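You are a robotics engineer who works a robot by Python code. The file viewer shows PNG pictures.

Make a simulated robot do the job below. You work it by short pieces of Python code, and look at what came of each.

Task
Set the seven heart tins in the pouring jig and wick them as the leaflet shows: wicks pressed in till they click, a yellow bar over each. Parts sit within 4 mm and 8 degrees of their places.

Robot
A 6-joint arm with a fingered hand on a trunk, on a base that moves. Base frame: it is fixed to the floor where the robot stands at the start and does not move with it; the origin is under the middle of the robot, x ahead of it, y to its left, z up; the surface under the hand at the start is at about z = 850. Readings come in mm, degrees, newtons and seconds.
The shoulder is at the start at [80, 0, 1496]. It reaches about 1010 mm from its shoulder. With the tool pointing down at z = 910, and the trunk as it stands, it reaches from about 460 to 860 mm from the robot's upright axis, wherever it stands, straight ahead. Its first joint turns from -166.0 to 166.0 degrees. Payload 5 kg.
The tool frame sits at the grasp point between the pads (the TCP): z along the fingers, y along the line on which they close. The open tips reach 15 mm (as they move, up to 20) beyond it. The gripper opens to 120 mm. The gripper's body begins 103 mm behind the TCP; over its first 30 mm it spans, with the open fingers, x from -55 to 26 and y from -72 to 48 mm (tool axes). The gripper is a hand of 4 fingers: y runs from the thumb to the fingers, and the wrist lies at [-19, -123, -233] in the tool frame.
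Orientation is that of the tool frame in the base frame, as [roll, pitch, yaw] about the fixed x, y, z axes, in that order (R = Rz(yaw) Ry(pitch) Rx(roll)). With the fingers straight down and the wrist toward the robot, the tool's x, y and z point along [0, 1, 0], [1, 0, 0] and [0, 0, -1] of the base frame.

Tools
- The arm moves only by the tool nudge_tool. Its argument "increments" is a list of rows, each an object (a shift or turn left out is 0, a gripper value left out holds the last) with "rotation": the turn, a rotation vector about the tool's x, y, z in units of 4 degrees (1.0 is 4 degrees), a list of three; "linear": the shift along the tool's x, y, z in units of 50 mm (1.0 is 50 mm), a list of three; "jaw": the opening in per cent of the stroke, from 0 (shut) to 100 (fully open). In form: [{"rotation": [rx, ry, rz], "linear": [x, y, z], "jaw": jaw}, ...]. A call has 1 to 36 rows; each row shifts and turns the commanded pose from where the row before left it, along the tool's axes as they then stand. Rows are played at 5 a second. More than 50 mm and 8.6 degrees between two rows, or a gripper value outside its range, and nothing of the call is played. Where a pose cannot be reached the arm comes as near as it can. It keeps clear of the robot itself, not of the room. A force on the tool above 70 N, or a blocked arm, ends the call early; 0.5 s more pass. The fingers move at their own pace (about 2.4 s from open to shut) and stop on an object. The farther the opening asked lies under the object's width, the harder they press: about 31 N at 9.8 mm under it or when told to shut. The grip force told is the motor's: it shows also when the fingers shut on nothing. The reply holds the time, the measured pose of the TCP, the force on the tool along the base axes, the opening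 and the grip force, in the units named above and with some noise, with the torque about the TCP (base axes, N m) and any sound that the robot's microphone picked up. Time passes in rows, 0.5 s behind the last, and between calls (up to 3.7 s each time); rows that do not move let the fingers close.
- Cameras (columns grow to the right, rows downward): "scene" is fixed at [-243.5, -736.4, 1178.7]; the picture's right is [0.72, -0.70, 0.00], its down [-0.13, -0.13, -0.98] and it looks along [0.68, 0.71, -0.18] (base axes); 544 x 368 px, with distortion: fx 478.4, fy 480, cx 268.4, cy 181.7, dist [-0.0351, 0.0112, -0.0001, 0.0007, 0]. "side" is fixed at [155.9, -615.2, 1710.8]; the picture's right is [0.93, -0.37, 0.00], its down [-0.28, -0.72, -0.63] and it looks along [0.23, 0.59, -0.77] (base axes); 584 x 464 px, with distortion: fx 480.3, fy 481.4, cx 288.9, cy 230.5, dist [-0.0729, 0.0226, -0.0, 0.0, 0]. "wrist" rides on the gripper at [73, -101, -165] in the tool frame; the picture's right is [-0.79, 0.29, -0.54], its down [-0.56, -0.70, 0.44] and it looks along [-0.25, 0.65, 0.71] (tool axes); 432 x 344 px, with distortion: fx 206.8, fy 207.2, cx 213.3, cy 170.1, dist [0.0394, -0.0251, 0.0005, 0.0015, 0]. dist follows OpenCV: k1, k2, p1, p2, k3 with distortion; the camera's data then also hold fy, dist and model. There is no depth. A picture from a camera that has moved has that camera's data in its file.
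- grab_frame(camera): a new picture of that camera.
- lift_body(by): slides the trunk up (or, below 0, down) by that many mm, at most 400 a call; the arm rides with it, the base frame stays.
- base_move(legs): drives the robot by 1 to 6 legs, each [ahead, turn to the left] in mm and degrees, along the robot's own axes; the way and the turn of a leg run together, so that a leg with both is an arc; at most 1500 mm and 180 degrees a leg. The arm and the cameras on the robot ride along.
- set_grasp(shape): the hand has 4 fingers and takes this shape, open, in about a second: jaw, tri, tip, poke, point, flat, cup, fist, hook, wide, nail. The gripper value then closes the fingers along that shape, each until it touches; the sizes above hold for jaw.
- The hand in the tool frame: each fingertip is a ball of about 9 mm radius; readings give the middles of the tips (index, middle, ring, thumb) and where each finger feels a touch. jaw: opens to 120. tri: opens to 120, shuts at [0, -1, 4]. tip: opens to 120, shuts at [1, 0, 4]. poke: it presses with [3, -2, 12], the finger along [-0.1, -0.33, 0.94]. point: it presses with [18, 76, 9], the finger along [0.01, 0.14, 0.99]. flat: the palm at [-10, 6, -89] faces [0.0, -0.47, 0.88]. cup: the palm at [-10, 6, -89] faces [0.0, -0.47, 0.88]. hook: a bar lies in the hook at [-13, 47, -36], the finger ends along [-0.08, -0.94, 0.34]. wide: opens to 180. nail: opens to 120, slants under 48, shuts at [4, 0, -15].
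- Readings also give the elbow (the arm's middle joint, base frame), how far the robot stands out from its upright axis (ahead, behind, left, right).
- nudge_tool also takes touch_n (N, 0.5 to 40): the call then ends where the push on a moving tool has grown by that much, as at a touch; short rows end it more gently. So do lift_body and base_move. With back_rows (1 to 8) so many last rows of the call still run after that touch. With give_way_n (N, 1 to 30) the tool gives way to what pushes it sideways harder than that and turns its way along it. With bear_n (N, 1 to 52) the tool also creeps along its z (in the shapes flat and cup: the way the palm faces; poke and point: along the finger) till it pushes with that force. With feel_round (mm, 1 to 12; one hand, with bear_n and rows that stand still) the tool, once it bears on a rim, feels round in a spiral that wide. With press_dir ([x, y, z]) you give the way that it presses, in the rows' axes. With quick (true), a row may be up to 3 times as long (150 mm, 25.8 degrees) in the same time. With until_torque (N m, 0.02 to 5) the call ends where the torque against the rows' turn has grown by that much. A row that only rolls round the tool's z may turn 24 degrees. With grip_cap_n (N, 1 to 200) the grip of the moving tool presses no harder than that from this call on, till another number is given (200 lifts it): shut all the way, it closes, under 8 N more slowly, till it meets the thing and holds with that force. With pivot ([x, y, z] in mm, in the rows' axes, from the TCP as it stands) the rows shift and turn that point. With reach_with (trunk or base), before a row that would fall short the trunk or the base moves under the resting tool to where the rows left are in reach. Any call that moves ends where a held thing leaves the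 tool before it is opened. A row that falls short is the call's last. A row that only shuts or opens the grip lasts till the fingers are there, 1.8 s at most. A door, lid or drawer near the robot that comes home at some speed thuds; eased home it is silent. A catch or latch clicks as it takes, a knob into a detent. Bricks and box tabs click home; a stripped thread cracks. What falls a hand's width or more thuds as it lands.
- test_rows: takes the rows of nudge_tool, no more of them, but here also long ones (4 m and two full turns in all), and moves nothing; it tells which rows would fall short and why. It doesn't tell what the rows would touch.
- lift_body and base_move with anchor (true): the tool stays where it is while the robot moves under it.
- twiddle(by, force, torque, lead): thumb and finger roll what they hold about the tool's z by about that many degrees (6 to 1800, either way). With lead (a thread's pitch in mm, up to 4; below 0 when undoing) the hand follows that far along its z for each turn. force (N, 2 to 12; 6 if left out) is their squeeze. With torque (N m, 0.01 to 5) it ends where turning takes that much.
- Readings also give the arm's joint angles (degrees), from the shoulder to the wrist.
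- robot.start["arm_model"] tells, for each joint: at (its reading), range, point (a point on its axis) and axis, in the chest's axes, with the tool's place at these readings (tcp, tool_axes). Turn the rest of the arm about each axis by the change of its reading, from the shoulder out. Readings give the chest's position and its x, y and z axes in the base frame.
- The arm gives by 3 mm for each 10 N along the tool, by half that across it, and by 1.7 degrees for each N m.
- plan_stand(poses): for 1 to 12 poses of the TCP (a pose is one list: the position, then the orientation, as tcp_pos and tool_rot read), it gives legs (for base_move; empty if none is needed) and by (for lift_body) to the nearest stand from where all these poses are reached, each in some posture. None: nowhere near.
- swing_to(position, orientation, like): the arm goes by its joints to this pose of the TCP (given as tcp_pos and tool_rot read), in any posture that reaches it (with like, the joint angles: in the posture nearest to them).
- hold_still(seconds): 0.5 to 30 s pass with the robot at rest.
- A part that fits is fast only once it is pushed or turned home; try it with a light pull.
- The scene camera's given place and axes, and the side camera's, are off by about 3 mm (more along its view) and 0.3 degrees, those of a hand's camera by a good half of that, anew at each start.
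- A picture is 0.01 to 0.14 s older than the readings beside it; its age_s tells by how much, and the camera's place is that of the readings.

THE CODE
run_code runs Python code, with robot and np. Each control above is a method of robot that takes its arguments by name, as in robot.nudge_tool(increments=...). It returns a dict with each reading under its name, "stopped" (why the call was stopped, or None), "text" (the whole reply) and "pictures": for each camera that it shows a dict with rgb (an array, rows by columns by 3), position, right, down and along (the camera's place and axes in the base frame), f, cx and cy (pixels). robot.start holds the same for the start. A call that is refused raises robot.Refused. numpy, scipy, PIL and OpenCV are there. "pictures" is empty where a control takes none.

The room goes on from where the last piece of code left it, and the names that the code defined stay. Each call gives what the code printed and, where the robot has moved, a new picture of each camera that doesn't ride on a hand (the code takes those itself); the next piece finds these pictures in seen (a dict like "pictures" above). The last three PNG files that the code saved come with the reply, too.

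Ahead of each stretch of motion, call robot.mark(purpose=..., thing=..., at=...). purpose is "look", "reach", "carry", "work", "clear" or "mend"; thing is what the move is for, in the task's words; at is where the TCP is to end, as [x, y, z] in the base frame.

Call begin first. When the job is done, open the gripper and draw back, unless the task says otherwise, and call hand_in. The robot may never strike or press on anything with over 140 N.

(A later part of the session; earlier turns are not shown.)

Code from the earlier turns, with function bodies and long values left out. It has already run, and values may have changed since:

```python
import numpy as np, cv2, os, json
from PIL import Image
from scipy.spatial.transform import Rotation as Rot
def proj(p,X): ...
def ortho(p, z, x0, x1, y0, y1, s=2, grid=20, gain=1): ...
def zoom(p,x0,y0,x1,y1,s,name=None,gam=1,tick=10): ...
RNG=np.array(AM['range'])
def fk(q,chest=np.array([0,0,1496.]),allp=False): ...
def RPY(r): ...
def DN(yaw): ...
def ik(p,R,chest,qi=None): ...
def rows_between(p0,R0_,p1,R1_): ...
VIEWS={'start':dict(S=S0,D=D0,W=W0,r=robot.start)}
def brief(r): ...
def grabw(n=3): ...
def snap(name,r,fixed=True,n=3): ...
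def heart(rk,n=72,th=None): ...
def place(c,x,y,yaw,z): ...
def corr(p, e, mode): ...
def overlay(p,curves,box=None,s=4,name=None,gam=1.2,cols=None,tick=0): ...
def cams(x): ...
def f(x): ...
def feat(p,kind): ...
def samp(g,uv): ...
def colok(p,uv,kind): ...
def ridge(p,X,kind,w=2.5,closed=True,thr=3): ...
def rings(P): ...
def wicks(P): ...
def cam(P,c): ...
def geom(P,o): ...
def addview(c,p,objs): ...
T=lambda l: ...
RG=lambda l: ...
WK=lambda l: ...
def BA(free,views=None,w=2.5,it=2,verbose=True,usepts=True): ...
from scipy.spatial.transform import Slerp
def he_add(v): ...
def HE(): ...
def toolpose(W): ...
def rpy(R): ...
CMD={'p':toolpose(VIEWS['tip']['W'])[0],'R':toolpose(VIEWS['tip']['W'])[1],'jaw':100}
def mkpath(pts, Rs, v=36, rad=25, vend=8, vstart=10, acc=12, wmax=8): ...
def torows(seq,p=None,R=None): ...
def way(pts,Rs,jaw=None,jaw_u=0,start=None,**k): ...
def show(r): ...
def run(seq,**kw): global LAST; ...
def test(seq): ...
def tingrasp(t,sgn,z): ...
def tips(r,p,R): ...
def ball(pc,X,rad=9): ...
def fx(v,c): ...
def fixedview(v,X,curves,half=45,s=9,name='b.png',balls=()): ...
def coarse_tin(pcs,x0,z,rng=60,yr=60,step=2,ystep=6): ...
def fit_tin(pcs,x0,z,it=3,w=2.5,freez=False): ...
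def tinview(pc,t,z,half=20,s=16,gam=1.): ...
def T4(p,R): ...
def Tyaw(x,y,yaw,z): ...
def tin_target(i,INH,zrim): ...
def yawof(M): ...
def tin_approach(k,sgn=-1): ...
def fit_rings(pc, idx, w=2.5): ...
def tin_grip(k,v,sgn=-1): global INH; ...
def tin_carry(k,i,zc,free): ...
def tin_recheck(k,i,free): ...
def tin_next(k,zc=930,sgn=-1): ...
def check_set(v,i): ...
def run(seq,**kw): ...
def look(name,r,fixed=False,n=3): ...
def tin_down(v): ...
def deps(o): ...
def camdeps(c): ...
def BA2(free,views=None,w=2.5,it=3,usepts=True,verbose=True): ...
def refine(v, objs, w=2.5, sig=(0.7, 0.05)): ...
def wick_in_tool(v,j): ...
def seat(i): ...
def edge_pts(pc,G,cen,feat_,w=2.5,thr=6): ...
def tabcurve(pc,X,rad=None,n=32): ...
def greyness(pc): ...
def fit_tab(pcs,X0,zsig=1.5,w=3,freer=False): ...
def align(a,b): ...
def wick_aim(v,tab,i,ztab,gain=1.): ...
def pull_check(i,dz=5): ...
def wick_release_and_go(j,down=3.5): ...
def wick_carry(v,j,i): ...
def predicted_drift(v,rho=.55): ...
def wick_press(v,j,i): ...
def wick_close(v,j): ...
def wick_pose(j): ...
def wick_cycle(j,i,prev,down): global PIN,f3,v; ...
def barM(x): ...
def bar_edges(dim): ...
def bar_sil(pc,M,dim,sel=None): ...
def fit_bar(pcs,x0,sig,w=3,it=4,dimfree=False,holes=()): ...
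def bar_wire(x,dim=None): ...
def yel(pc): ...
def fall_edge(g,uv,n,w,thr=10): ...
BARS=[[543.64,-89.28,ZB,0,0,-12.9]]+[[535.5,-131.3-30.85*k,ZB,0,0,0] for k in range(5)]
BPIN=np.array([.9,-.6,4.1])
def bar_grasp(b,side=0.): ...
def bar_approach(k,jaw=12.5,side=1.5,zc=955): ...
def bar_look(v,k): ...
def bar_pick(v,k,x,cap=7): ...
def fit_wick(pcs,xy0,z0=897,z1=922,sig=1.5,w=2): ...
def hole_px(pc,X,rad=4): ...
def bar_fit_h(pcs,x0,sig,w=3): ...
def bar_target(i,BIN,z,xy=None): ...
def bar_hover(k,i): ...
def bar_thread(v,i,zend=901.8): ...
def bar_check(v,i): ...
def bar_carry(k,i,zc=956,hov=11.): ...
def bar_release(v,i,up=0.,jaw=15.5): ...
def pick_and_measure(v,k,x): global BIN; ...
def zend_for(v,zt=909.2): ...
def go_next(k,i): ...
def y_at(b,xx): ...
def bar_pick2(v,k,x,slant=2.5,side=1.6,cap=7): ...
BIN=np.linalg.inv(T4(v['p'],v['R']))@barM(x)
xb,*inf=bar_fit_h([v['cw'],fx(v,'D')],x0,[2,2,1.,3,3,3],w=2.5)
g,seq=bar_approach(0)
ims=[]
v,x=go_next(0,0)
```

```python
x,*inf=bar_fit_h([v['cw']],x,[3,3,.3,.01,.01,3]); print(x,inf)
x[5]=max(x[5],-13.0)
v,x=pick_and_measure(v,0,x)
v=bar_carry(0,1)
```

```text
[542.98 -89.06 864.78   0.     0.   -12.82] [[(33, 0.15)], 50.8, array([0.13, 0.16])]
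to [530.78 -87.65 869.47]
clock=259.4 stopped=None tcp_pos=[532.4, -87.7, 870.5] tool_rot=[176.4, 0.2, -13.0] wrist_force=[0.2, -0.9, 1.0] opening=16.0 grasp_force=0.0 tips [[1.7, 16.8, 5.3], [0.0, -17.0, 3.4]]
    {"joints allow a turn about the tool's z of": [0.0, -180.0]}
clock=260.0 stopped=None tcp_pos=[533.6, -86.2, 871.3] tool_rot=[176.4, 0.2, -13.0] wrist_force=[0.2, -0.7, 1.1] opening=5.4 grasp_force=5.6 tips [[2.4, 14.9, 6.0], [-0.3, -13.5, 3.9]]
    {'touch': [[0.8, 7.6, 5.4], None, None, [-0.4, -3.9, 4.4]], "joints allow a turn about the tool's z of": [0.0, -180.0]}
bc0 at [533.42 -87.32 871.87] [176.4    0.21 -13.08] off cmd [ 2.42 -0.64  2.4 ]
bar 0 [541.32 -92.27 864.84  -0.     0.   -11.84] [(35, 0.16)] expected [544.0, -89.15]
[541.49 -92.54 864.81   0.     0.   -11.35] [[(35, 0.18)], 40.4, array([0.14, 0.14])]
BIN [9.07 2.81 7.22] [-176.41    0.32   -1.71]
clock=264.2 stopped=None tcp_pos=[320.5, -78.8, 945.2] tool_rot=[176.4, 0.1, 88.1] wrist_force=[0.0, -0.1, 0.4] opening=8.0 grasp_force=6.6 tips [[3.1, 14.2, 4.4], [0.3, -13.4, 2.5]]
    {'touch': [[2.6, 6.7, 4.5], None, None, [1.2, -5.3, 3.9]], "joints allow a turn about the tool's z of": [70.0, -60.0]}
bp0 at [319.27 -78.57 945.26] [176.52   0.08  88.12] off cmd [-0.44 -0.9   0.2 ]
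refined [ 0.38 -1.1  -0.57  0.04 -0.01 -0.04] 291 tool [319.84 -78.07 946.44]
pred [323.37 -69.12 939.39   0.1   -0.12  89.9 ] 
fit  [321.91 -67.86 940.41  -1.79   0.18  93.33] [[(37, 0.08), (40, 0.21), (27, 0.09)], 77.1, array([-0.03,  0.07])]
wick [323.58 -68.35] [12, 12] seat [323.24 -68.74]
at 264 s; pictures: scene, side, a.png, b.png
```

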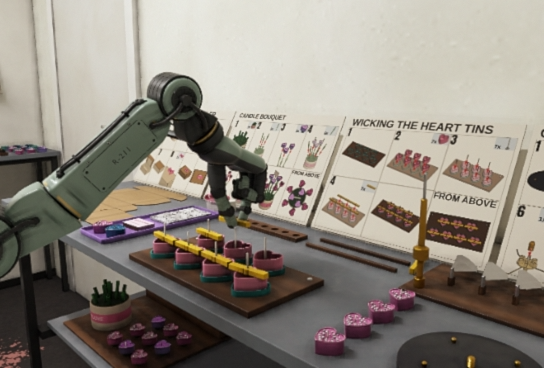

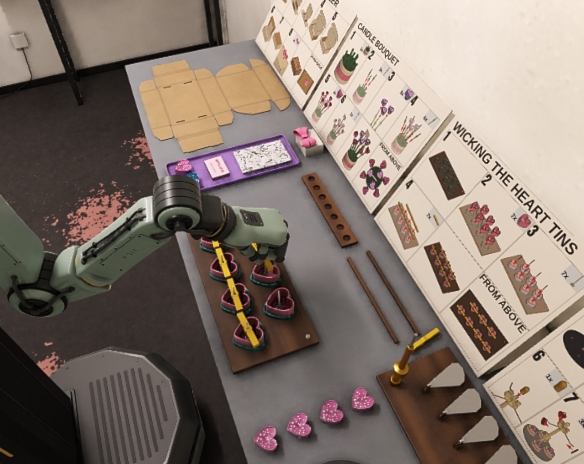

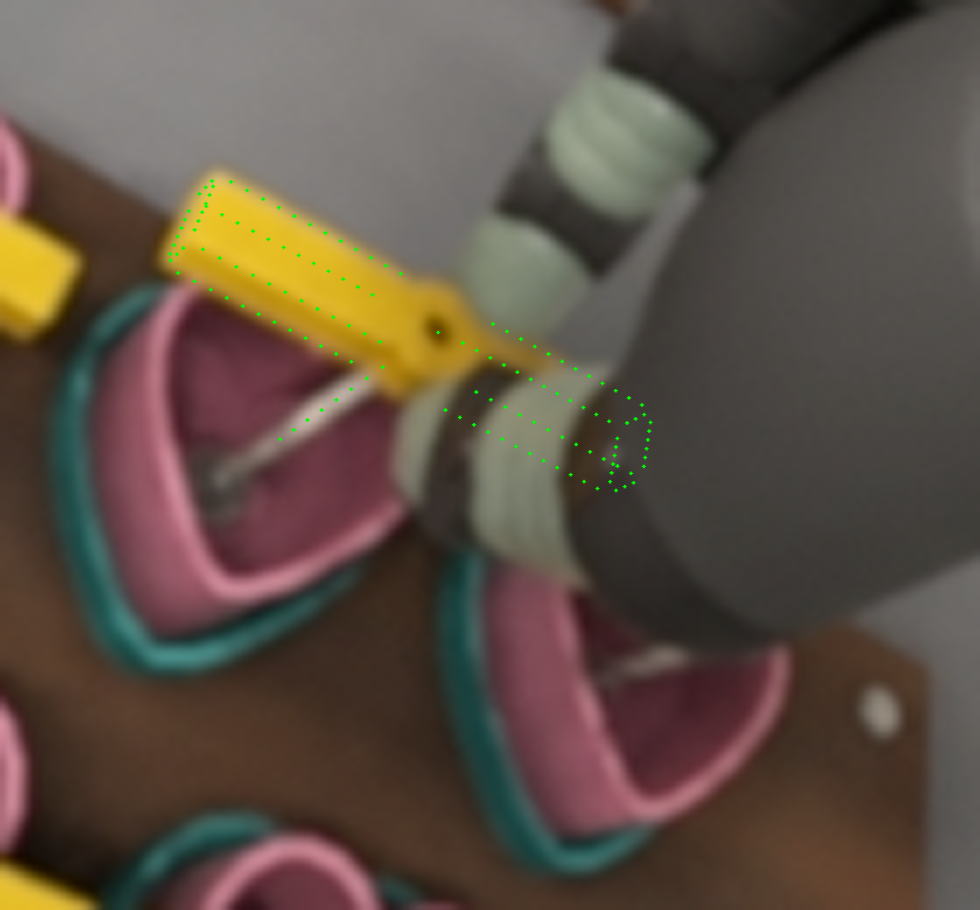

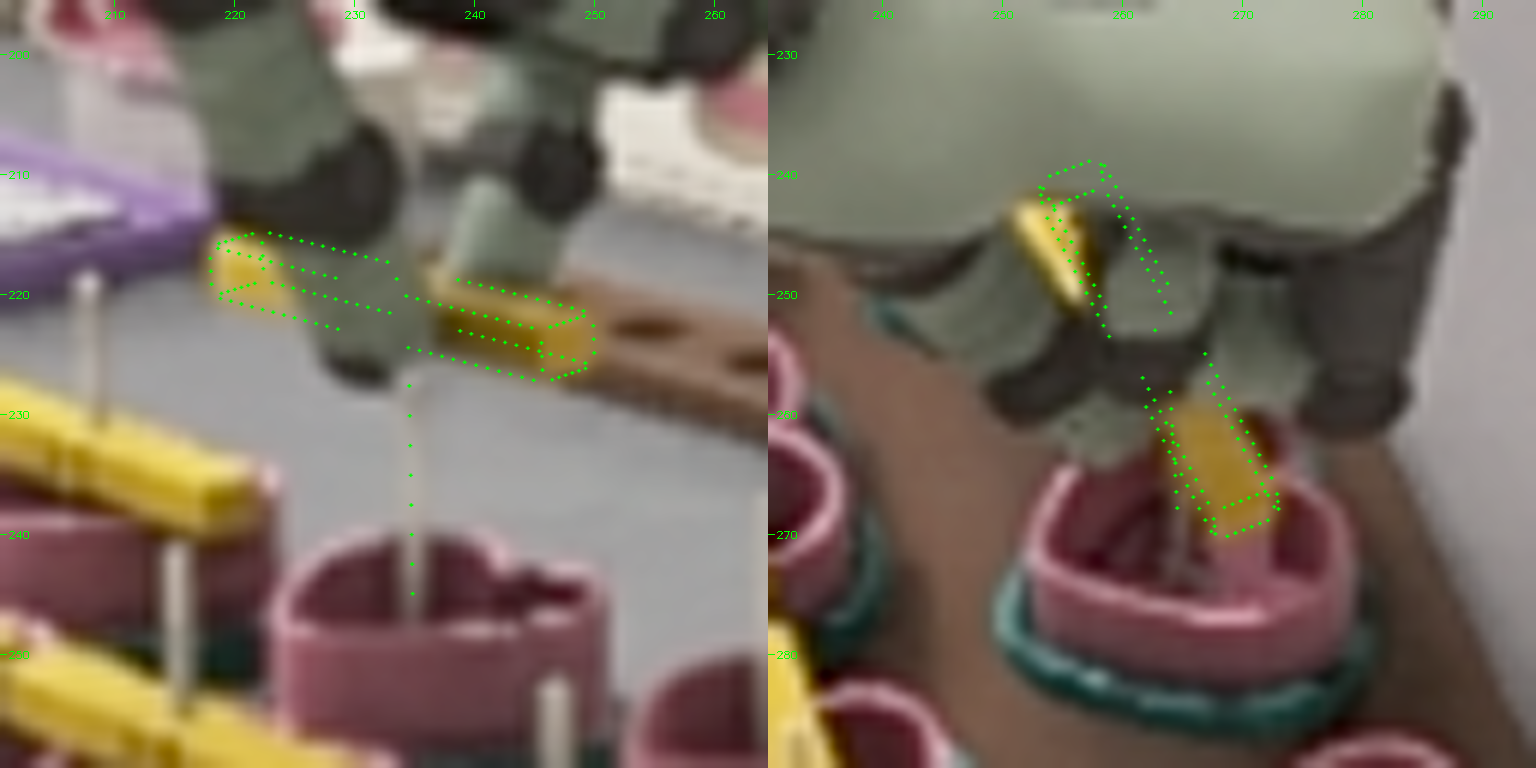

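```python
M=T4(v['p'],v['R'])@BIN; x0=np.r_[M[:3,3],rpy(M[:3,:3])]
xb,*inf=bar_fit_h([v['cw'],fx(v,'S')],x0,[2,2,1.5,3,3,3],w=2.5); print(xb,inf)
xm=(v['bar']+xb)/2; xm[5]=(xb[5]+x0[5])/2; print(xm)
assert np.linalg.norm(xb[:3]-v['bar'][:3])<1.5
v['bar']=xm
v=bar_thread(v,1,zend=zend_for(v))
print(v['p'],CMD['p'])
```

```text
[321.72 -67.79 940.58  -0.49   0.36  93.02] [[(37, 0.09), (42, 0.15)], 77.1, array([-0.03,  0.04])]
[321.81 -67.82 940.49  -1.14   0.27  91.46]
corr [ 1.65 -0.8   0.  ] -1.4612163069197521 36.41049486615702
clock=266.4 stopped=None tcp_pos=[321.7, -79.5, 910.8] tool_rot=[176.4, 0.2, 86.7] wrist_force=[0.4, 0.2, -0.5] opening=6.7 grasp_force=6.8 tips [[1.7, 14.2, 5.5], [1.2, -12.3, 3.9]]
    {'touch': [[2.2, 6.8, 4.7], None, None, [2.0, -4.6, 3.6]], "joints allow a turn about the tool's z of": [80.0, -70.0]}
bd at [321.53 -79.92 909.45] [176.46   0.14  86.73] off cmd [ 0.43 -1.5   0.8 ]
refined [ 0.37 -0.9  -0.76  0.02 -0.02 -0.02] 232 tool [321.78 -79.45 910.6 ]
pred [324.01 -69.25 904.65  -1.18   0.32  90.06] 
fit  [325.2  -68.74 904.    -3.14   1.36  86.96] [(34, 0.18), (32, 0.18), (26, 0.08)]
[321.78 -79.45 910.6 ] [321.1  -78.42 908.65]
at 266 s; pictures: scene, side, a.png, b.png
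```

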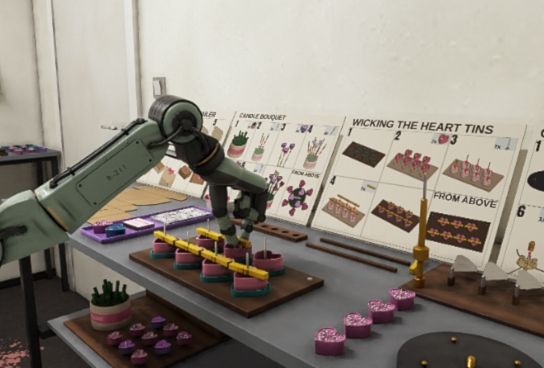

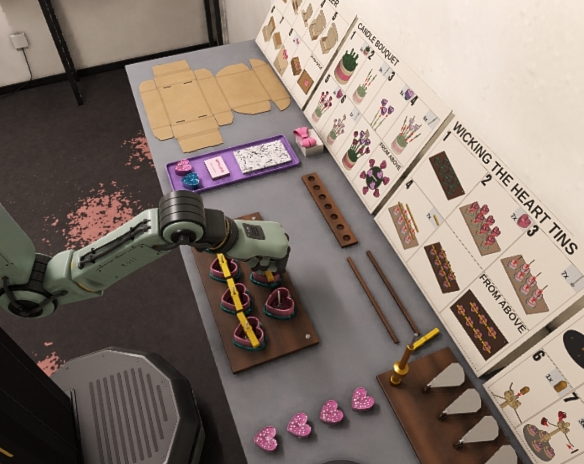

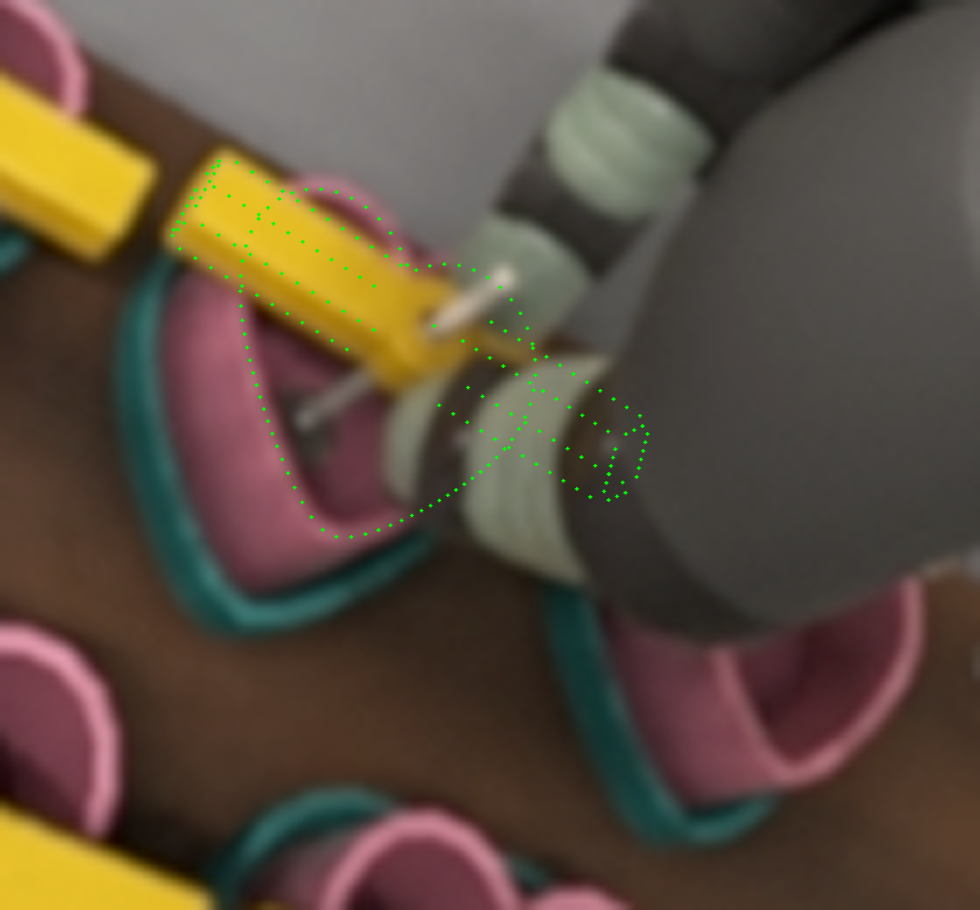

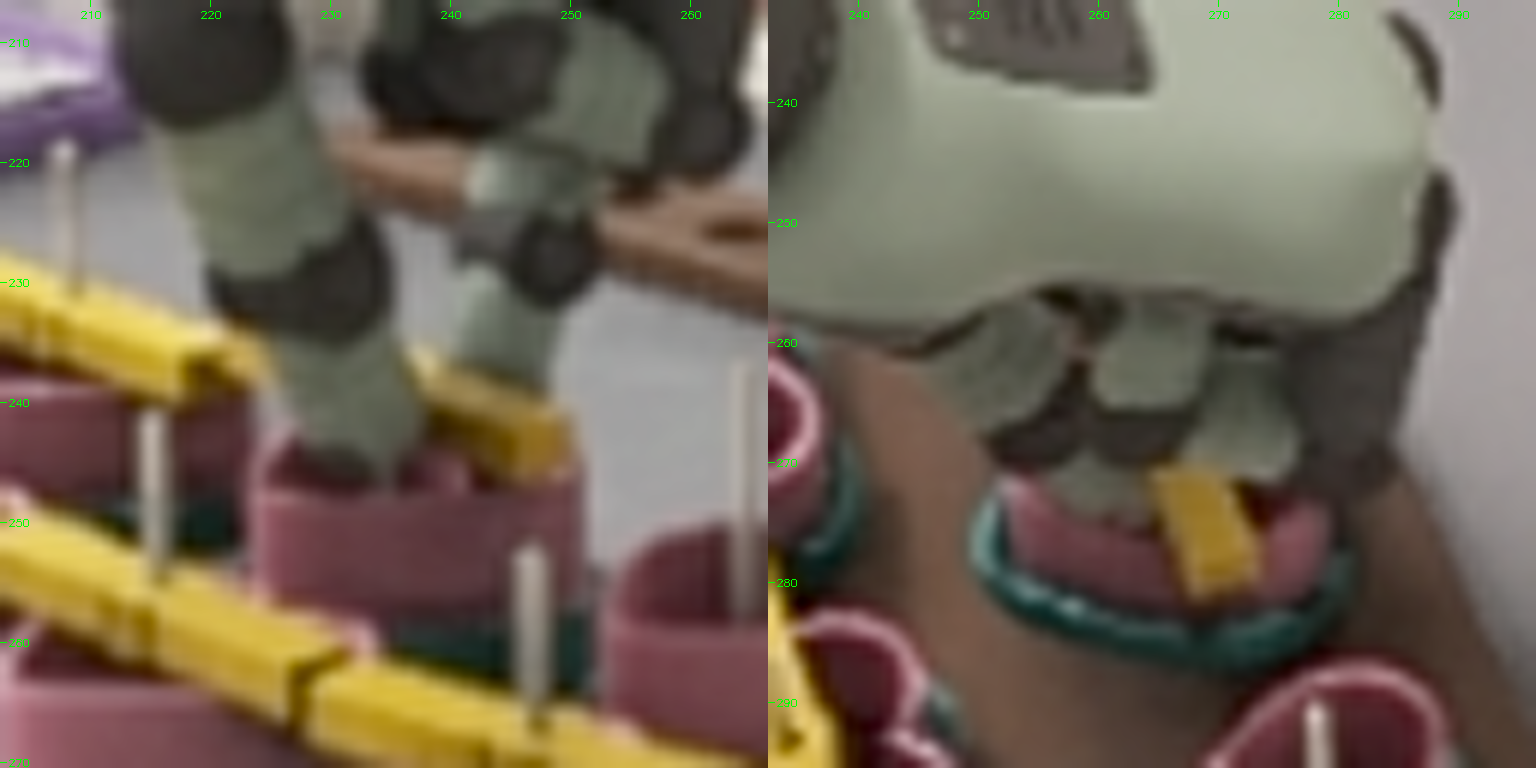

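```python
xb=v['bar']; Rz=Rot.from_euler('z',2.6,degrees=True).as_matrix(); arm=xb[:3]-v['p']
pn=CMD['p']+np.r_[(seat(1)-xb[:2])*.5,-.6]+(arm-Rz@arm)
r=run([(pn,Rz@CMD['R'],None)])
v['bar'][5]+=2.6
v=bar_release(v,1,up=0.)
```

```text
clock=266.9 stopped=None tcp_pos=[322.0, -78.7, 909.4] tool_rot=[176.5, 0.3, 89.0] wrist_force=[-0.1, -0.2, 0.2] opening=6.9 grasp_force=7.1 tips [[1.7, 14.2, 5.5], [1.2, -12.3, 3.9]]
    {'touch': [[1.5, 7.2, 5.3], None, None, [1.9, -5.4, 4.5]], "joints allow a turn about the tool's z of": [80.0, -70.0]}
clock=268.4 stopped=None tcp_pos=[322.0, -78.6, 909.4] tool_rot=[176.5, 0.3, 89.0] wrist_force=[-0.4, 0.2, 0.0] opening=18.4 grasp_force=0.1 tips [[0.7, 19.1, 5.0], [0.8, -19.0, 2.9]]
    {'mean force': [0.15, 0.01, -0.02], "joints allow a turn about the tool's z of": [80.0, -70.0]}
br at [322.31 -80.45 908.58] [176.56   0.21  88.99] off cmd [ 1.7  -1.89  0.53]
refined [-0.83 -0.47 -0.93  0.01 -0.01  0.01] 224 tool [321.8  -79.22 908.94]
released [324.46 -68.99 897.94  -0.25   0.34  88.94] [(41, 0.17), (31, 0.1), (23, 0.12)]
at 268 s; pictures: scene, side, a.png, b.png
```

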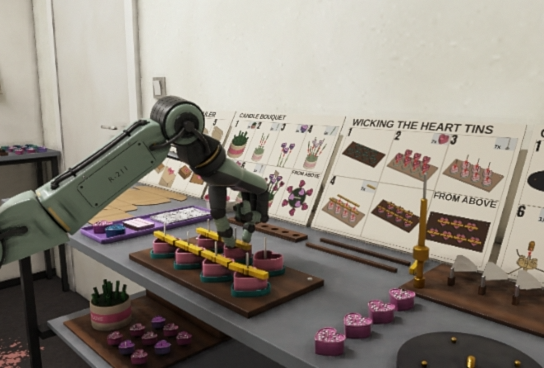

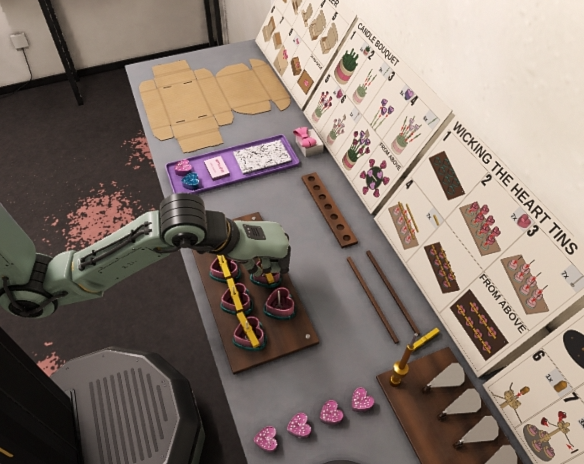

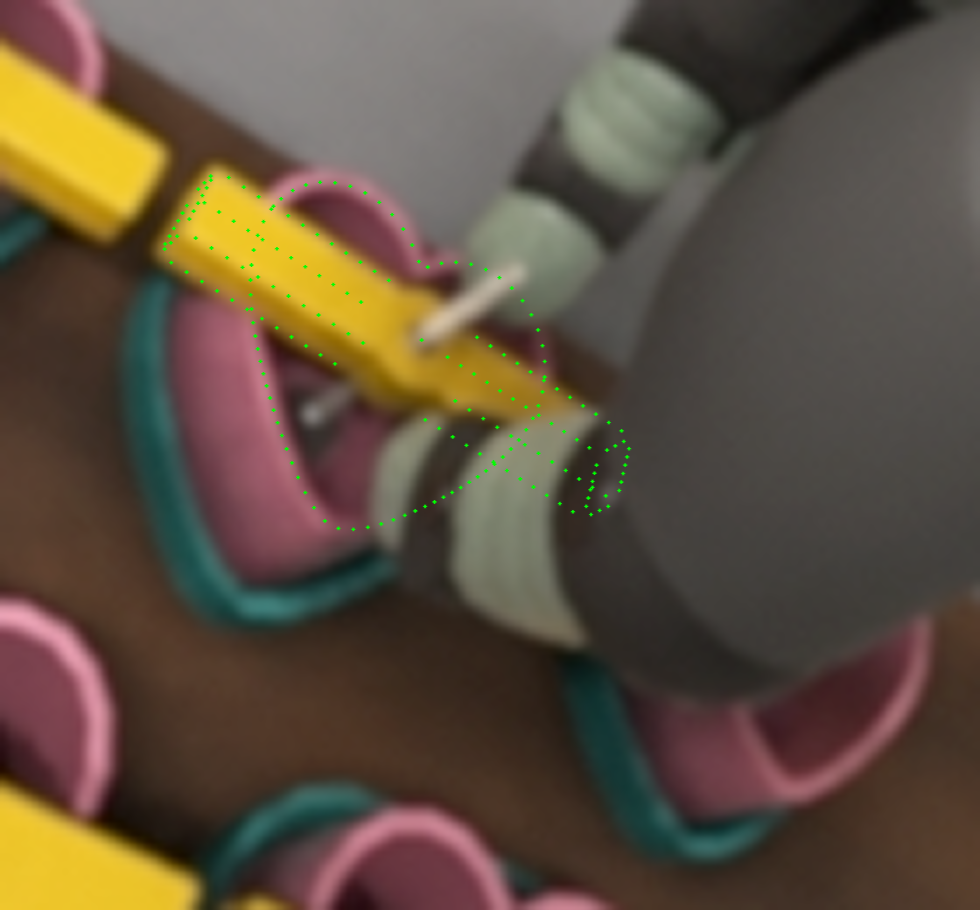

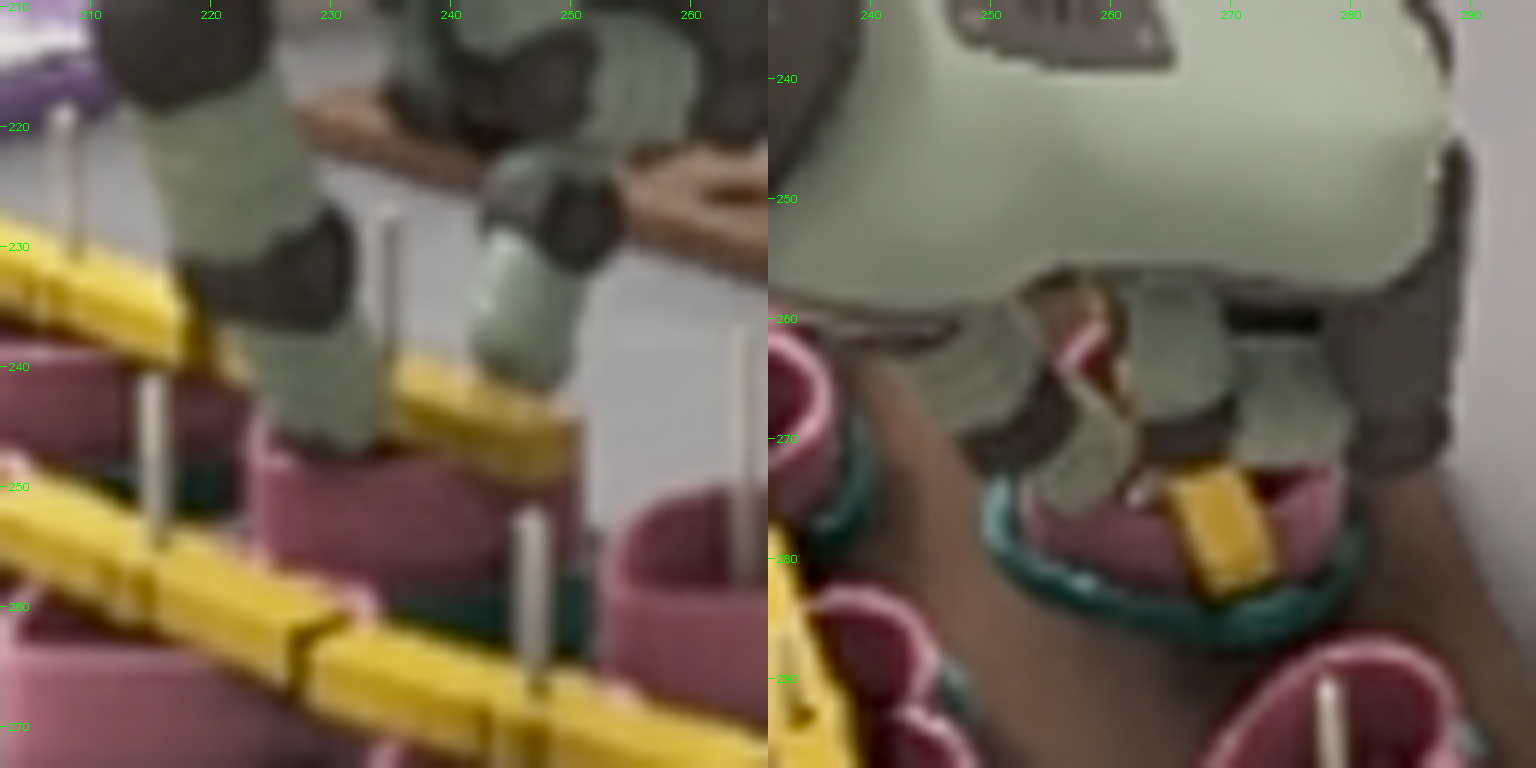

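```python
print(list(VIEWS.keys())[-30:] if isinstance(VIEWS,dict) else len(VIEWS))
XS=np.array([560,-318.5,860.1])
ims=[]
for nm in ['b5','bc5','b4','bc4']:
    if nm in VIEWS:
        pc=VIEWS[nm]['cw']; u=proj(pc,XS); print(nm,u,pc['position'])
        ims.append(zoom(pc,int(u[0]-36),int(u[1]-30),int(u[0]+36),int(u[1]+30),10,None,1.5,10))
Image.fromarray(np.vstack([np.hstack(ims[:2]),np.hstack(ims[2:4])])).save('a.png')
fixedview(v,XS,[],half=32,s=12,name='b.png')
```

```text
['wc1', 'wp1', 'pull1', 'w0', 'after1', 'wc0', 'wp0', 'pull0', 'slip', 'mend0', 'b5', 'bc5', 'bp5', 'bd', 'b4', 'bc4', 'bp4', 'br', 'b3', 'bc3', 'bp3', 'b2', 'bc2', 'bp2', 'b1', 'bc1', 'bp1', 'b0', 'bc0', 'bp0']
b5 [189.42 166.61] [ 599.94 -144.32 1046.92]
bc5 [195.07 158.49] [ 597.34 -143.92 1030.02]
b4 [196.94 150.74] [ 602.18 -111.33 1047.31]
bc4 [201.7  142.56] [ 600.3  -113.54 1029.52]
at 268 s; pictures: a.png, b.png
```

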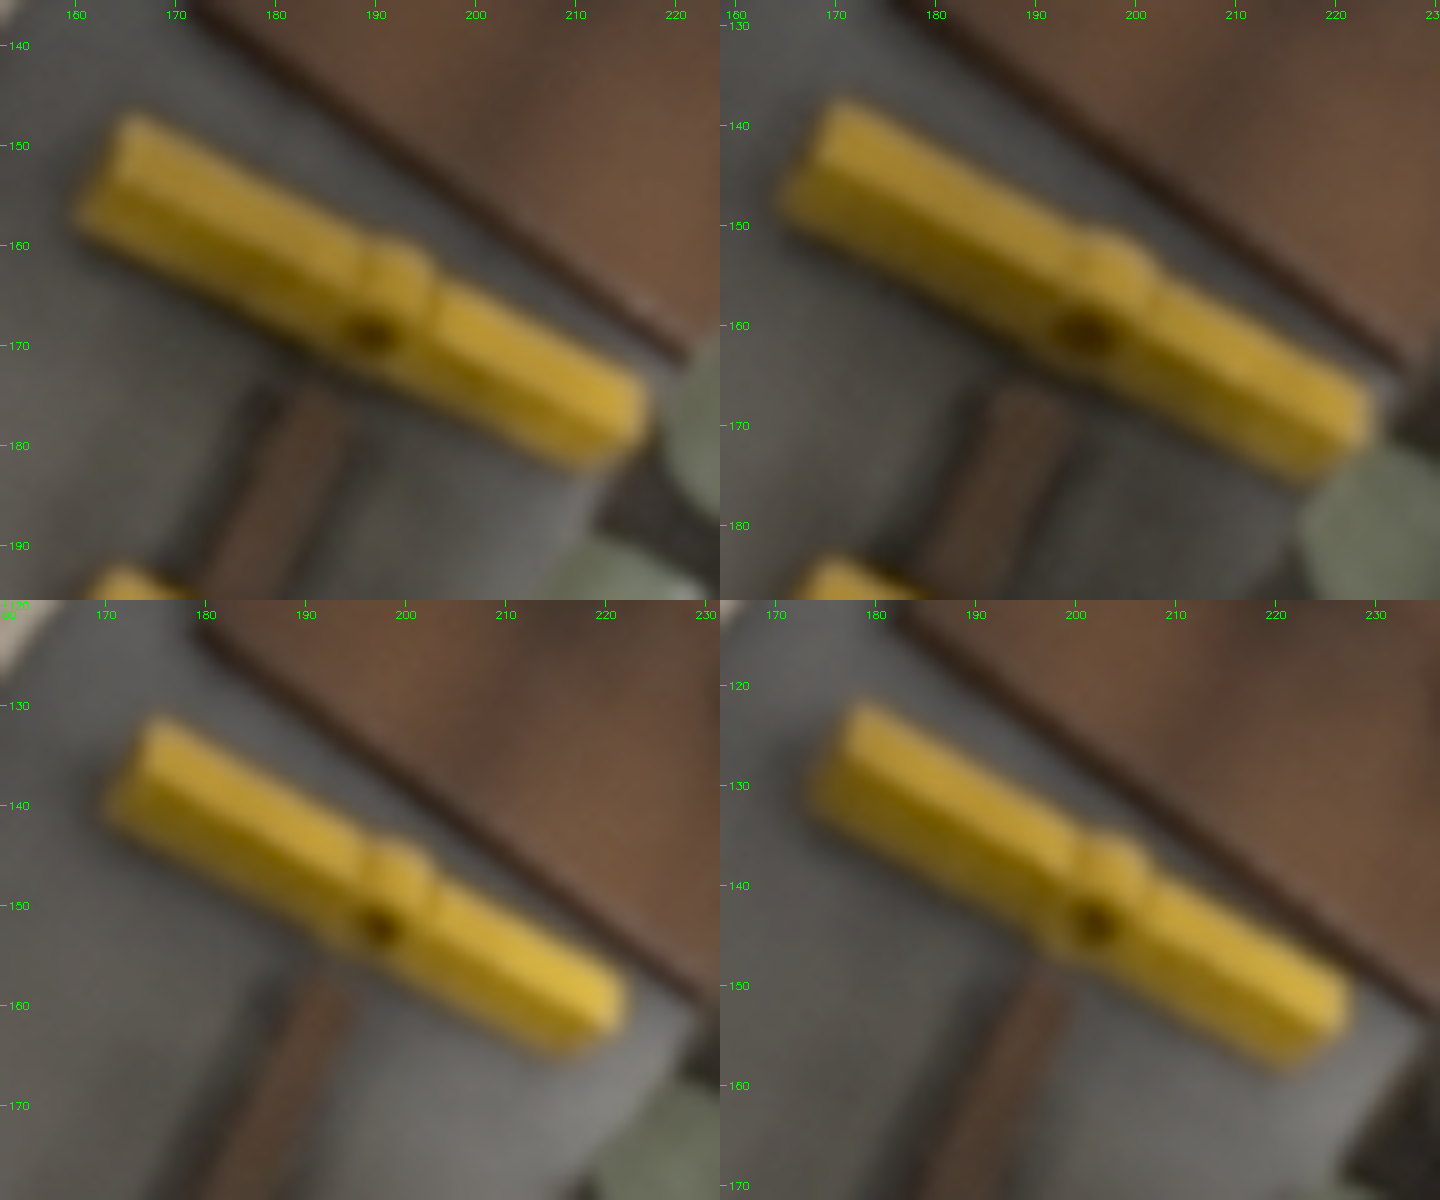

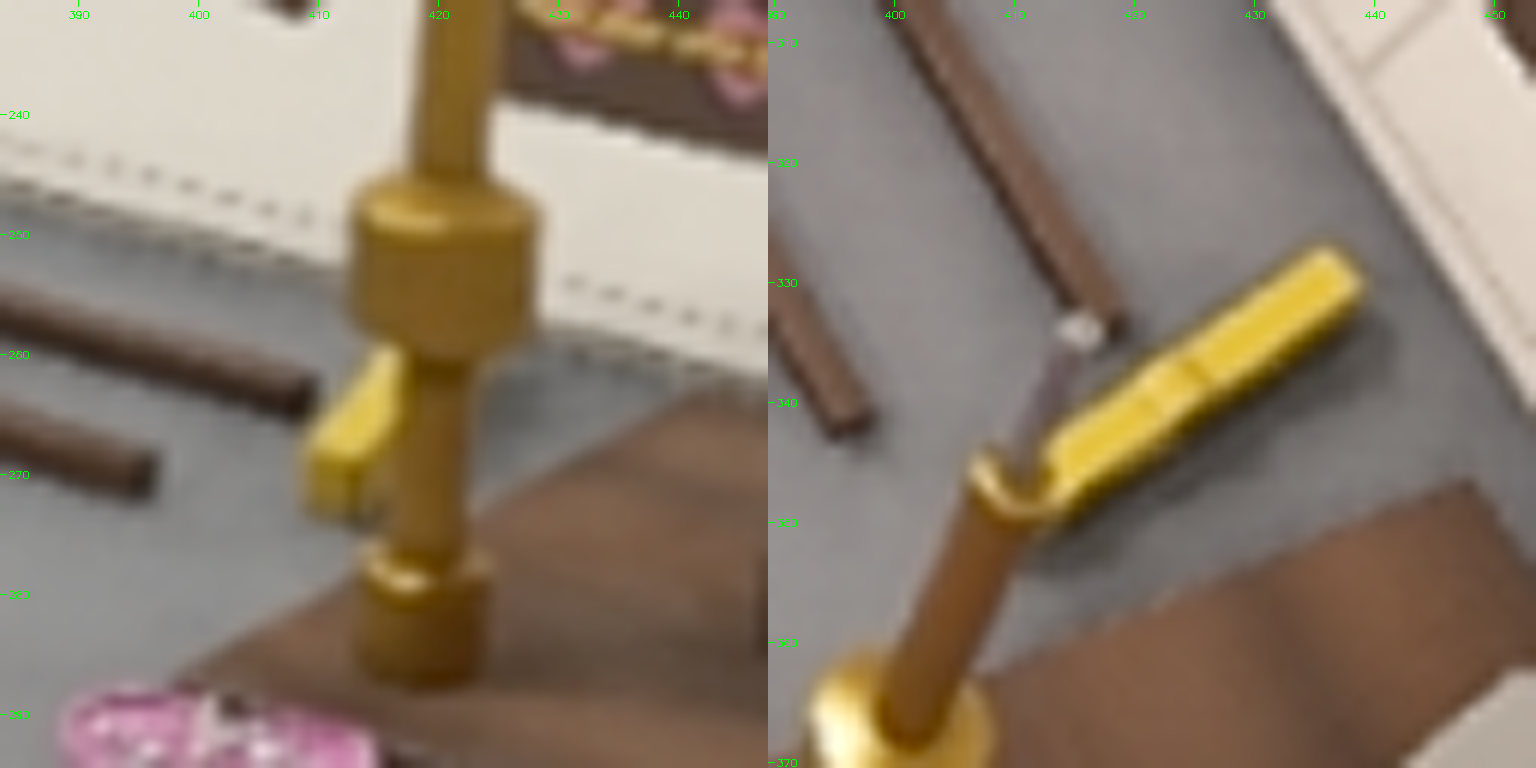

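```python
pcs=[VIEWS[n]['cw'] for n in ['b5','bc5','b4','bc4','b3','bc3']]+[fx(v,'D')]
xs,info=fit_bar(pcs,[560,-318.5,860.1,90,0,11.9],[3,3,2,.5,3,3],w=2.5); print(xs,info)
pc=VIEWS['bc4']['cw']
chest=np.array([-212,-1,1386.4]); qn=np.array(LAST['joint angles']) if 'joint angles' in LAST else None; print(list(LAST.keys()))
def RX(a): return Rot.from_euler('x',a,degrees=True).as_matrix()
qi=[7.7,42.4,0,51.3,-40.5,-88.6,82.5]
for p_,R_ in [([546,-321,868],RPY([176.4,0,9]))]+[([530,yy,875],RX(-th)@RPY([176.4,0,-2.5])) for yy in (-260,-200) for th in (0,20,35,40,45)]:
    q,e=ik(np.array(p_,float),R_,chest,qi); ps=fk(q,chest,True)[2]; print(p_,rpy(R_).round(0),q.round(0),round(e,2),'elbow',ps[3].round(0),'wrist',ps[5].round(0))
print(RNG)
```

```text
[ 559.6  -319.18  860.77   90.15   -2.78   12.49] [(63, 0.14), (49, 0.12), (64, 0.24), (63, 0.13), (64, 0.31), (63, 0.1), (38, 0.14)]
['stopped', 'text', 'clock', 'tcp_pos', 'tool_rot', 'wrist_force', 'mean force', 'ft_torque', 'opening', 'grasp_force', 'shape', 'fingertips', 'joint angles', 'elbow', "joints allow a turn about the tool's z of", 'trunk travel left (down, up)', 'robot x, y, heading', 'stands out', 'chest position', 'chest axes', 'pictures']
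[546, -321, 868] [176.   0.   9.] [ 16.  47.   0.  41. -38. -73.  71.] 0.0 elbow [ 180.  -93. 1139.] wrist [ 505. -188. 1093.]
[530, -260, 875] [176.   0.  -2.] [ 11.  46.   0.  45. -40. -86.  83.] 0.0 elbow [ 182.  -60. 1131.] wrist [ 517. -122. 1100.]
[530, -260, 875] [156.  -1.  -2.] [  5.  47.   0.  34. -61. -83.  98.] 0.0 elbow [ 189.  -27. 1135.] wrist [ 517.  -53. 1039.]
[530, -260, 875] [141.  -1.  -2.] [  2.  52.   0.  12. -77. -82. 117.] 9.1 elbow [ 214.  -11. 1169.] wrist [504. -20. 987.]
[530, -260, 875] [136.  -2.  -2.] [  1.  51.   0.  12. -81. -83. 119.] 16.14 elbow [ 209.   -8. 1161.] wrist [494. -14. 972.]
[530, -260, 875] [131.  -2.  -2.] [  1.  50.   0.  12. -85. -83. 121.] 23.63 elbow [ 204.   -5. 1153.] wrist [484.  -9. 958.]
[530, -200, 875] [176.   0.  -2.] [  5.  44.   0.  49. -41. -91.  86.] 0.0 elbow [ 177.  -30. 1120.] wrist [ 517.  -62. 1100.]
[530, -200, 875] [156.  -1.  -2.] [ -1.  46.   0.  35. -61. -88. 100.] 0.0 elbow [ 187.    3. 1131.] wrist [ 517.    7. 1039.]
[530, -200, 875] [141.  -1.  -2.] [ -4.  52.   0.  12. -75. -86. 118.] 9.62 elbow [ 214.   21. 1169.] wrist [503.  39. 988.]
[530, -200, 875] [136.  -2.  -2.] [ -4.  51.   0.  12. -79. -87. 119.] 16.97 elbow [ 208.   24. 1161.] wrist [493.  45. 973.]
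[530, -200, 875] [131.  -2.  -2.] [ -5.  50.   0.  12. -82. -88. 121.] 24.7 elbow [ 203.   27. 1154.] wrist [483.  50. 959.]
[[-164.  164.]
 [ -66.  124.]
 [   0.    0.]
 [   2.  147.]
 [-164.  164.]
 [-115.  115.]
 [-172.  172.]]
at 268 s; pictures: none, as the robot has not moved
```

```python
for cz in (1336,1316,1296):
    ch=np.array([-212,-1,cz]); print('chest',cz)
    for p_,R_ in [([546,-321,868],RPY([176.4,0,9])),([530,-260,875],RX(-38)@RPY([176.4,0,-2.5])),([530,-260,875],RX(-42)@RPY([176.4,0,-2.5])),([321,-161,956],RPY([176.4,0,87])),([321,-161,909],RPY([176.4,0,87])),([246,-221,950],RPY([176.4,0,90])),([246,-221,910],RPY([176.4,0,90]))]:
        q,e=ik(np.array(p_,float),R_,ch,qi if p_[0]>400 else [20,10,0,120,40,-90,-20]); ps=fk(q,ch,True)[2]; print('  ',p_,rpy(R_).round(0),q.round(0),round(e,2),'elbow',ps[3].round(0),'wrist',ps[5].round(0))
print(LAST['joint angles'],LAST['elbow'])
ims=[ortho(VIEWS['bc4']['cw'],860.7,480,620,-380,-240,s=5,grid=10,gain=1.5),ortho(VIEWS['b0']['cw'],860.7,480,620,-380,-240,s=5,grid=10,gain=1.5),ortho(fx(v,'D'),860.7,480,620,-380,-240,s=5,grid=10,gain=1.2)]
Image.fromarray(np.hstack(ims)).save('a.png')
```

```text
chest 1336
   [546, -321, 868] [176.   0.   9.] [ 16.  47.   0.  51. -37. -80.  65.] 0.0 elbow [ 177.  -92. 1085.] wrist [ 505. -188. 1093.]
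   [530, -260, 875] [138.  -2.  -2.] [  1.  49.   0.  25. -79. -87. 107.] 0.0 elbow [ 201.   -7. 1099.] wrist [517. -13. 967.]
   [530, -260, 875] [134.  -2.  -2.] [  1.  54.   0.  12. -83. -87. 116.] 2.45 elbow [ 219.   -4. 1127.] wrist [513.  -7. 952.]
   [321, -161, 956] [176.   0.  87.] [  29.   11.    0.  130.   17. -102.  -16.] 0.0 elbow [-33. -55. 943.] wrist [ 183. -173. 1181.]
   [321, -161, 909] [176.   0.  87.] [ 29.   6.   0. 126.  16. -94. -19.] 0.0 elbow [-61. -40. 935.] wrist [ 183. -173. 1134.]
   [246, -221, 950] [176.   0.  90.] [  45.    8.    0.  133.   29. -107.  -28.] 0.0 elbow [-66. -67. 938.] wrist [ 109. -240. 1175.]
   [246, -221, 910] [176.   0.  90.] [  45.    4.    0.  129.   28. -100.  -32.] 0.0 elbow [-87. -46. 932.] wrist [ 109. -240. 1135.]
chest 1316
   [546, -321, 868] [176.   0.   9.] [ 16.  47.   0.  54. -36. -83.  63.] 0.0 elbow [ 178.  -92. 1066.] wrist [ 505. -188. 1093.]
   [530, -260, 875] [138.  -2.  -2.] [  1.  46.   0.  34. -79. -89. 101.] 0.0 elbow [ 188.   -7. 1061.] wrist [517. -13. 967.]
   [530, -260, 875] [134.  -2.  -2.] [  1.  48.   0.  27. -83. -89. 107.] 0.0 elbow [ 198.   -4. 1075.] wrist [517.  -7. 950.]
   [321, -161, 956] [176.   0.  87.] [  29.   13.    0.  131.   17. -106.  -15.] 0.0 elbow [-19. -63. 928.] wrist [ 183. -173. 1181.]
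   [321, -161, 909] [176.   0.  87.] [ 29.   8.   0. 128.  17. -98. -18.] 0.0 elbow [-50. -46. 918.] wrist [ 183. -173. 1134.]
   [246, -221, 950] [176.   0.  90.] [  45.   10.    0.  134.   29. -110.  -26.] 0.0 elbow [-55. -78. 922.] wrist [ 109. -240. 1175.]
   [246, -221, 910] [176.   0.  90.] [  45.    6.    0.  131.   28. -104.  -30.] 0.0 elbow [-77. -56. 915.] wrist [ 109. -240. 1135.]
chest 1296
   [546, -321, 868] [176.   0.   9.] [ 16.  47.   0.  57. -36. -85.  62.] 0.0 elbow [ 180.  -93. 1048.] wrist [ 505. -188. 1093.]
   [530, -260, 875] [138.  -2.  -2.] [  1.  45.   0.  41. -79. -90.  96.] 0.0 elbow [ 181.   -7. 1033.] wrist [517. -13. 967.]
   [530, -260, 875] [134.  -2.  -2.] [  1.  46.   0.  35. -83. -90. 101.] 0.0 elbow [ 187.   -4. 1040.] wrist [517.  -7. 950.]
   [321, -161, 956] [176.   0.  87.] [  29.   15.    0.  132.   17. -109.  -14.] 0.0 elbow [ -5. -71. 914.] wrist [ 183. -173. 1181.]
   [321, -161, 909] [176.   0.  87.] [  29.   10.    0.  129.   17. -101.  -17.] 0.0 elbow [-37. -53. 902.] wrist [ 183. -173. 1134.]
   [246, -221, 950] [176.   0.  90.] [  45.   13.    0.  135.   30. -114.  -24.] 0.0 elbow [-42. -90. 907.] wrist [ 109. -240. 1175.]
   [246, -221, 910] [176.   0.  90.] [  45.    8.    0.  133.   29. -107.  -28.] 0.0 elbow [-66. -67. 898.] wrist [ 109. -240. 1135.]
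[16.7, -1.7, 0.0, 125.4, 10.1, -84.3, -13.2] [-107.0, -9.8, 980.3]
at 268 s; pictures: none, as the robot has not moved
```

```python
Image.fromarray(np.hstack(ims)).save('d.png'); print([i.shape for i in ims]); import os; print(os.getcwd())
```

```text
[(700, 700, 3), (700, 700, 3), (700, 700, 3)]
/workdir/runs/start0
at 268 s; pictures: none, as the robot has not moved
```

View /workdir/runs/start0/d.png

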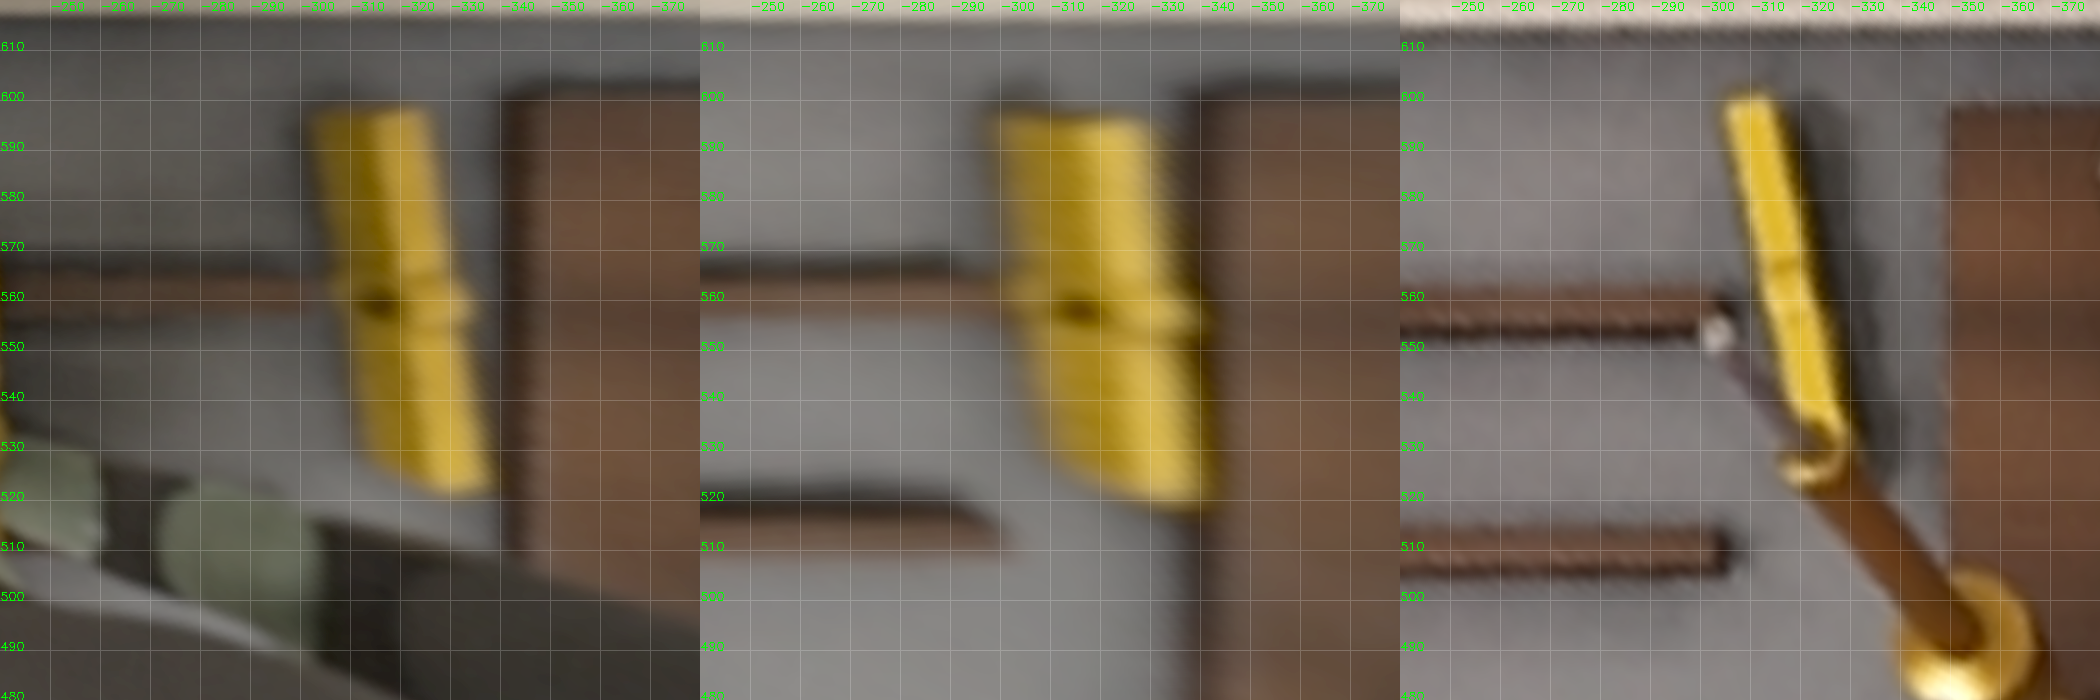

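```python
XS=xs.copy()
def stray_grasp(b,off=-14.,z=868.1):
    R=RPY([176.4,0,b[5]-2.]); u=np.array([np.cos(np.radians(b[5])),np.sin(np.radians(b[5])),0])
    p=np.r_[b[:2],0]+off*u-R@BPIN; p[2]=z; return p,R
g,Rg=stray_grasp(XS); print(g,rpy(Rg))
a_=CMD['p'].copy(); a_[2]=956
m=np.array([470,-170,956.]); Rm=Slerp([0,1],Rot.from_matrix([CMD['R'],Rg]))(.7).as_matrix()
m2=g+[0,50,85]
seq=way([a_,m,m2,g+[0,0,81]],[CMD['R'],Rm,Rg,Rg],rad=[14,60,30],jaw=12.5,jaw_u=1.2)
def post_clear(seq):
    P=np.c_[np.full(21,465.7),np.full(21,-372.7),np.linspace(855,1055,21)]; out=[]
    for p,R,_ in seq:
        L=(P-p)@R; d=np.maximum(np.maximum([-60,-80,-260]-L,L-[29,77,13]),0); out.append(np.linalg.norm(d,axis=1).min())
    return np.round(out)
print(post_clear(seq),post_clear([(g,Rg,0)]))
tr=robot.test_rows(increments=torows(seq))['text']; print(tr); assert tr.startswith('every')
robot.mark(purpose='reach',thing='yellow bar',at=[float(a) for a in g])
r=run(seq); assert r['stopped'] is None
r=robot.lift_body(by=-60); print(r['text']); CMD['p'][2]-=60; LAST=r
v=look('s0',r,True)
bar_check(v,1)
x,info=fit_bar([v['cw']],XS,[3,3,.3,.3,.3,3],w=3.5); print(x,info)
overlay(v['cw'],[bar_wire(x)],(120,140,280,290),6,'a.png'); fixedview(v,x[:3]+[0,0,20],[bar_wire(x)],half=45,s=9,name='b.png')
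```

```text
[ 545.1  -322.71  868.1 ] [176.4    0.    10.49]
[243. 243. 225. 201. 178. 157. 139. 122. 107.  85.  61.  42.  32.  32.  29.  27.] [27.]
every row is in reach
fingertips at the last pose, as now bent (base frame): [[550.0, -342.0, 946.0], [533.0, -317.0, 1010.0], [511.0, -318.0, 1017.0], [543.0, -305.0, 946.0]]
clock=272.1 stopped=None tcp_pos=[548.2, -323.1, 951.2] tool_rot=[176.4, 0.0, 10.4] wrist_force=[0.1, -0.3, 0.3] opening=14.0 grasp_force=0.1 tips [[2.0, 15.6, 4.7], [0.3, -17.5, 3.1]]
    {"joints allow a turn about the tool's z of": [20.0, -120.0]}
clock: 273.4
tcp_pos: [548.6, -323.3, 891.4]
tool_rot: [176.3, 0.0, 10.4]
wrist_force: [0.5, -0.4, 1.1]
ft_torque: [0.0, 0.0, -0.04]
opening: 14.0
grasp_force: 0.1
shape: tip
fingertips: [[2.0, 15.6, 4.7], [-11.9, -4.2, -56.1], [-32.0, -9.0, -64.5], [0.3, -17.5, 3.1]]
joint angles: [16.6, 47.4, 0.0, 55.5, -35.8, -83.1, 61.0]
elbow: [175.0, -93.3, 1079.1]
trunk travel left (down, up): [-605.0, 235.0]
robot x, y, heading: [-211.7, 0.4, -0.1]
stands out: [828.0, 296.0, 338.0, 374.0]
chest position: [-213.6, -0.1, 1324.9]
chest axes: [[1.0, -0.0013, 0.0001], [0.0013, 1.0, 0.0], [-0.0001, 0.0, 1.0]]
s0 at [ 548.98 -322.49  891.8 ] [176.33  -0.02  10.39] off cmd [3.87 0.21 2.7 ]
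placed bar 1 [323.67 -65.51 898.45   3.15  -1.52  91.29] [(60, 0.12), (37, 0.13)] tin (array([323.23, -68.58,   0.63, 892.77]), 53, 0.09)
[ 558.48 -318.44  860.77   90.15   -2.77   12.08] [(37, 0.08)]
at 273 s; pictures: scene, side, c.png, a.png, b.png
```

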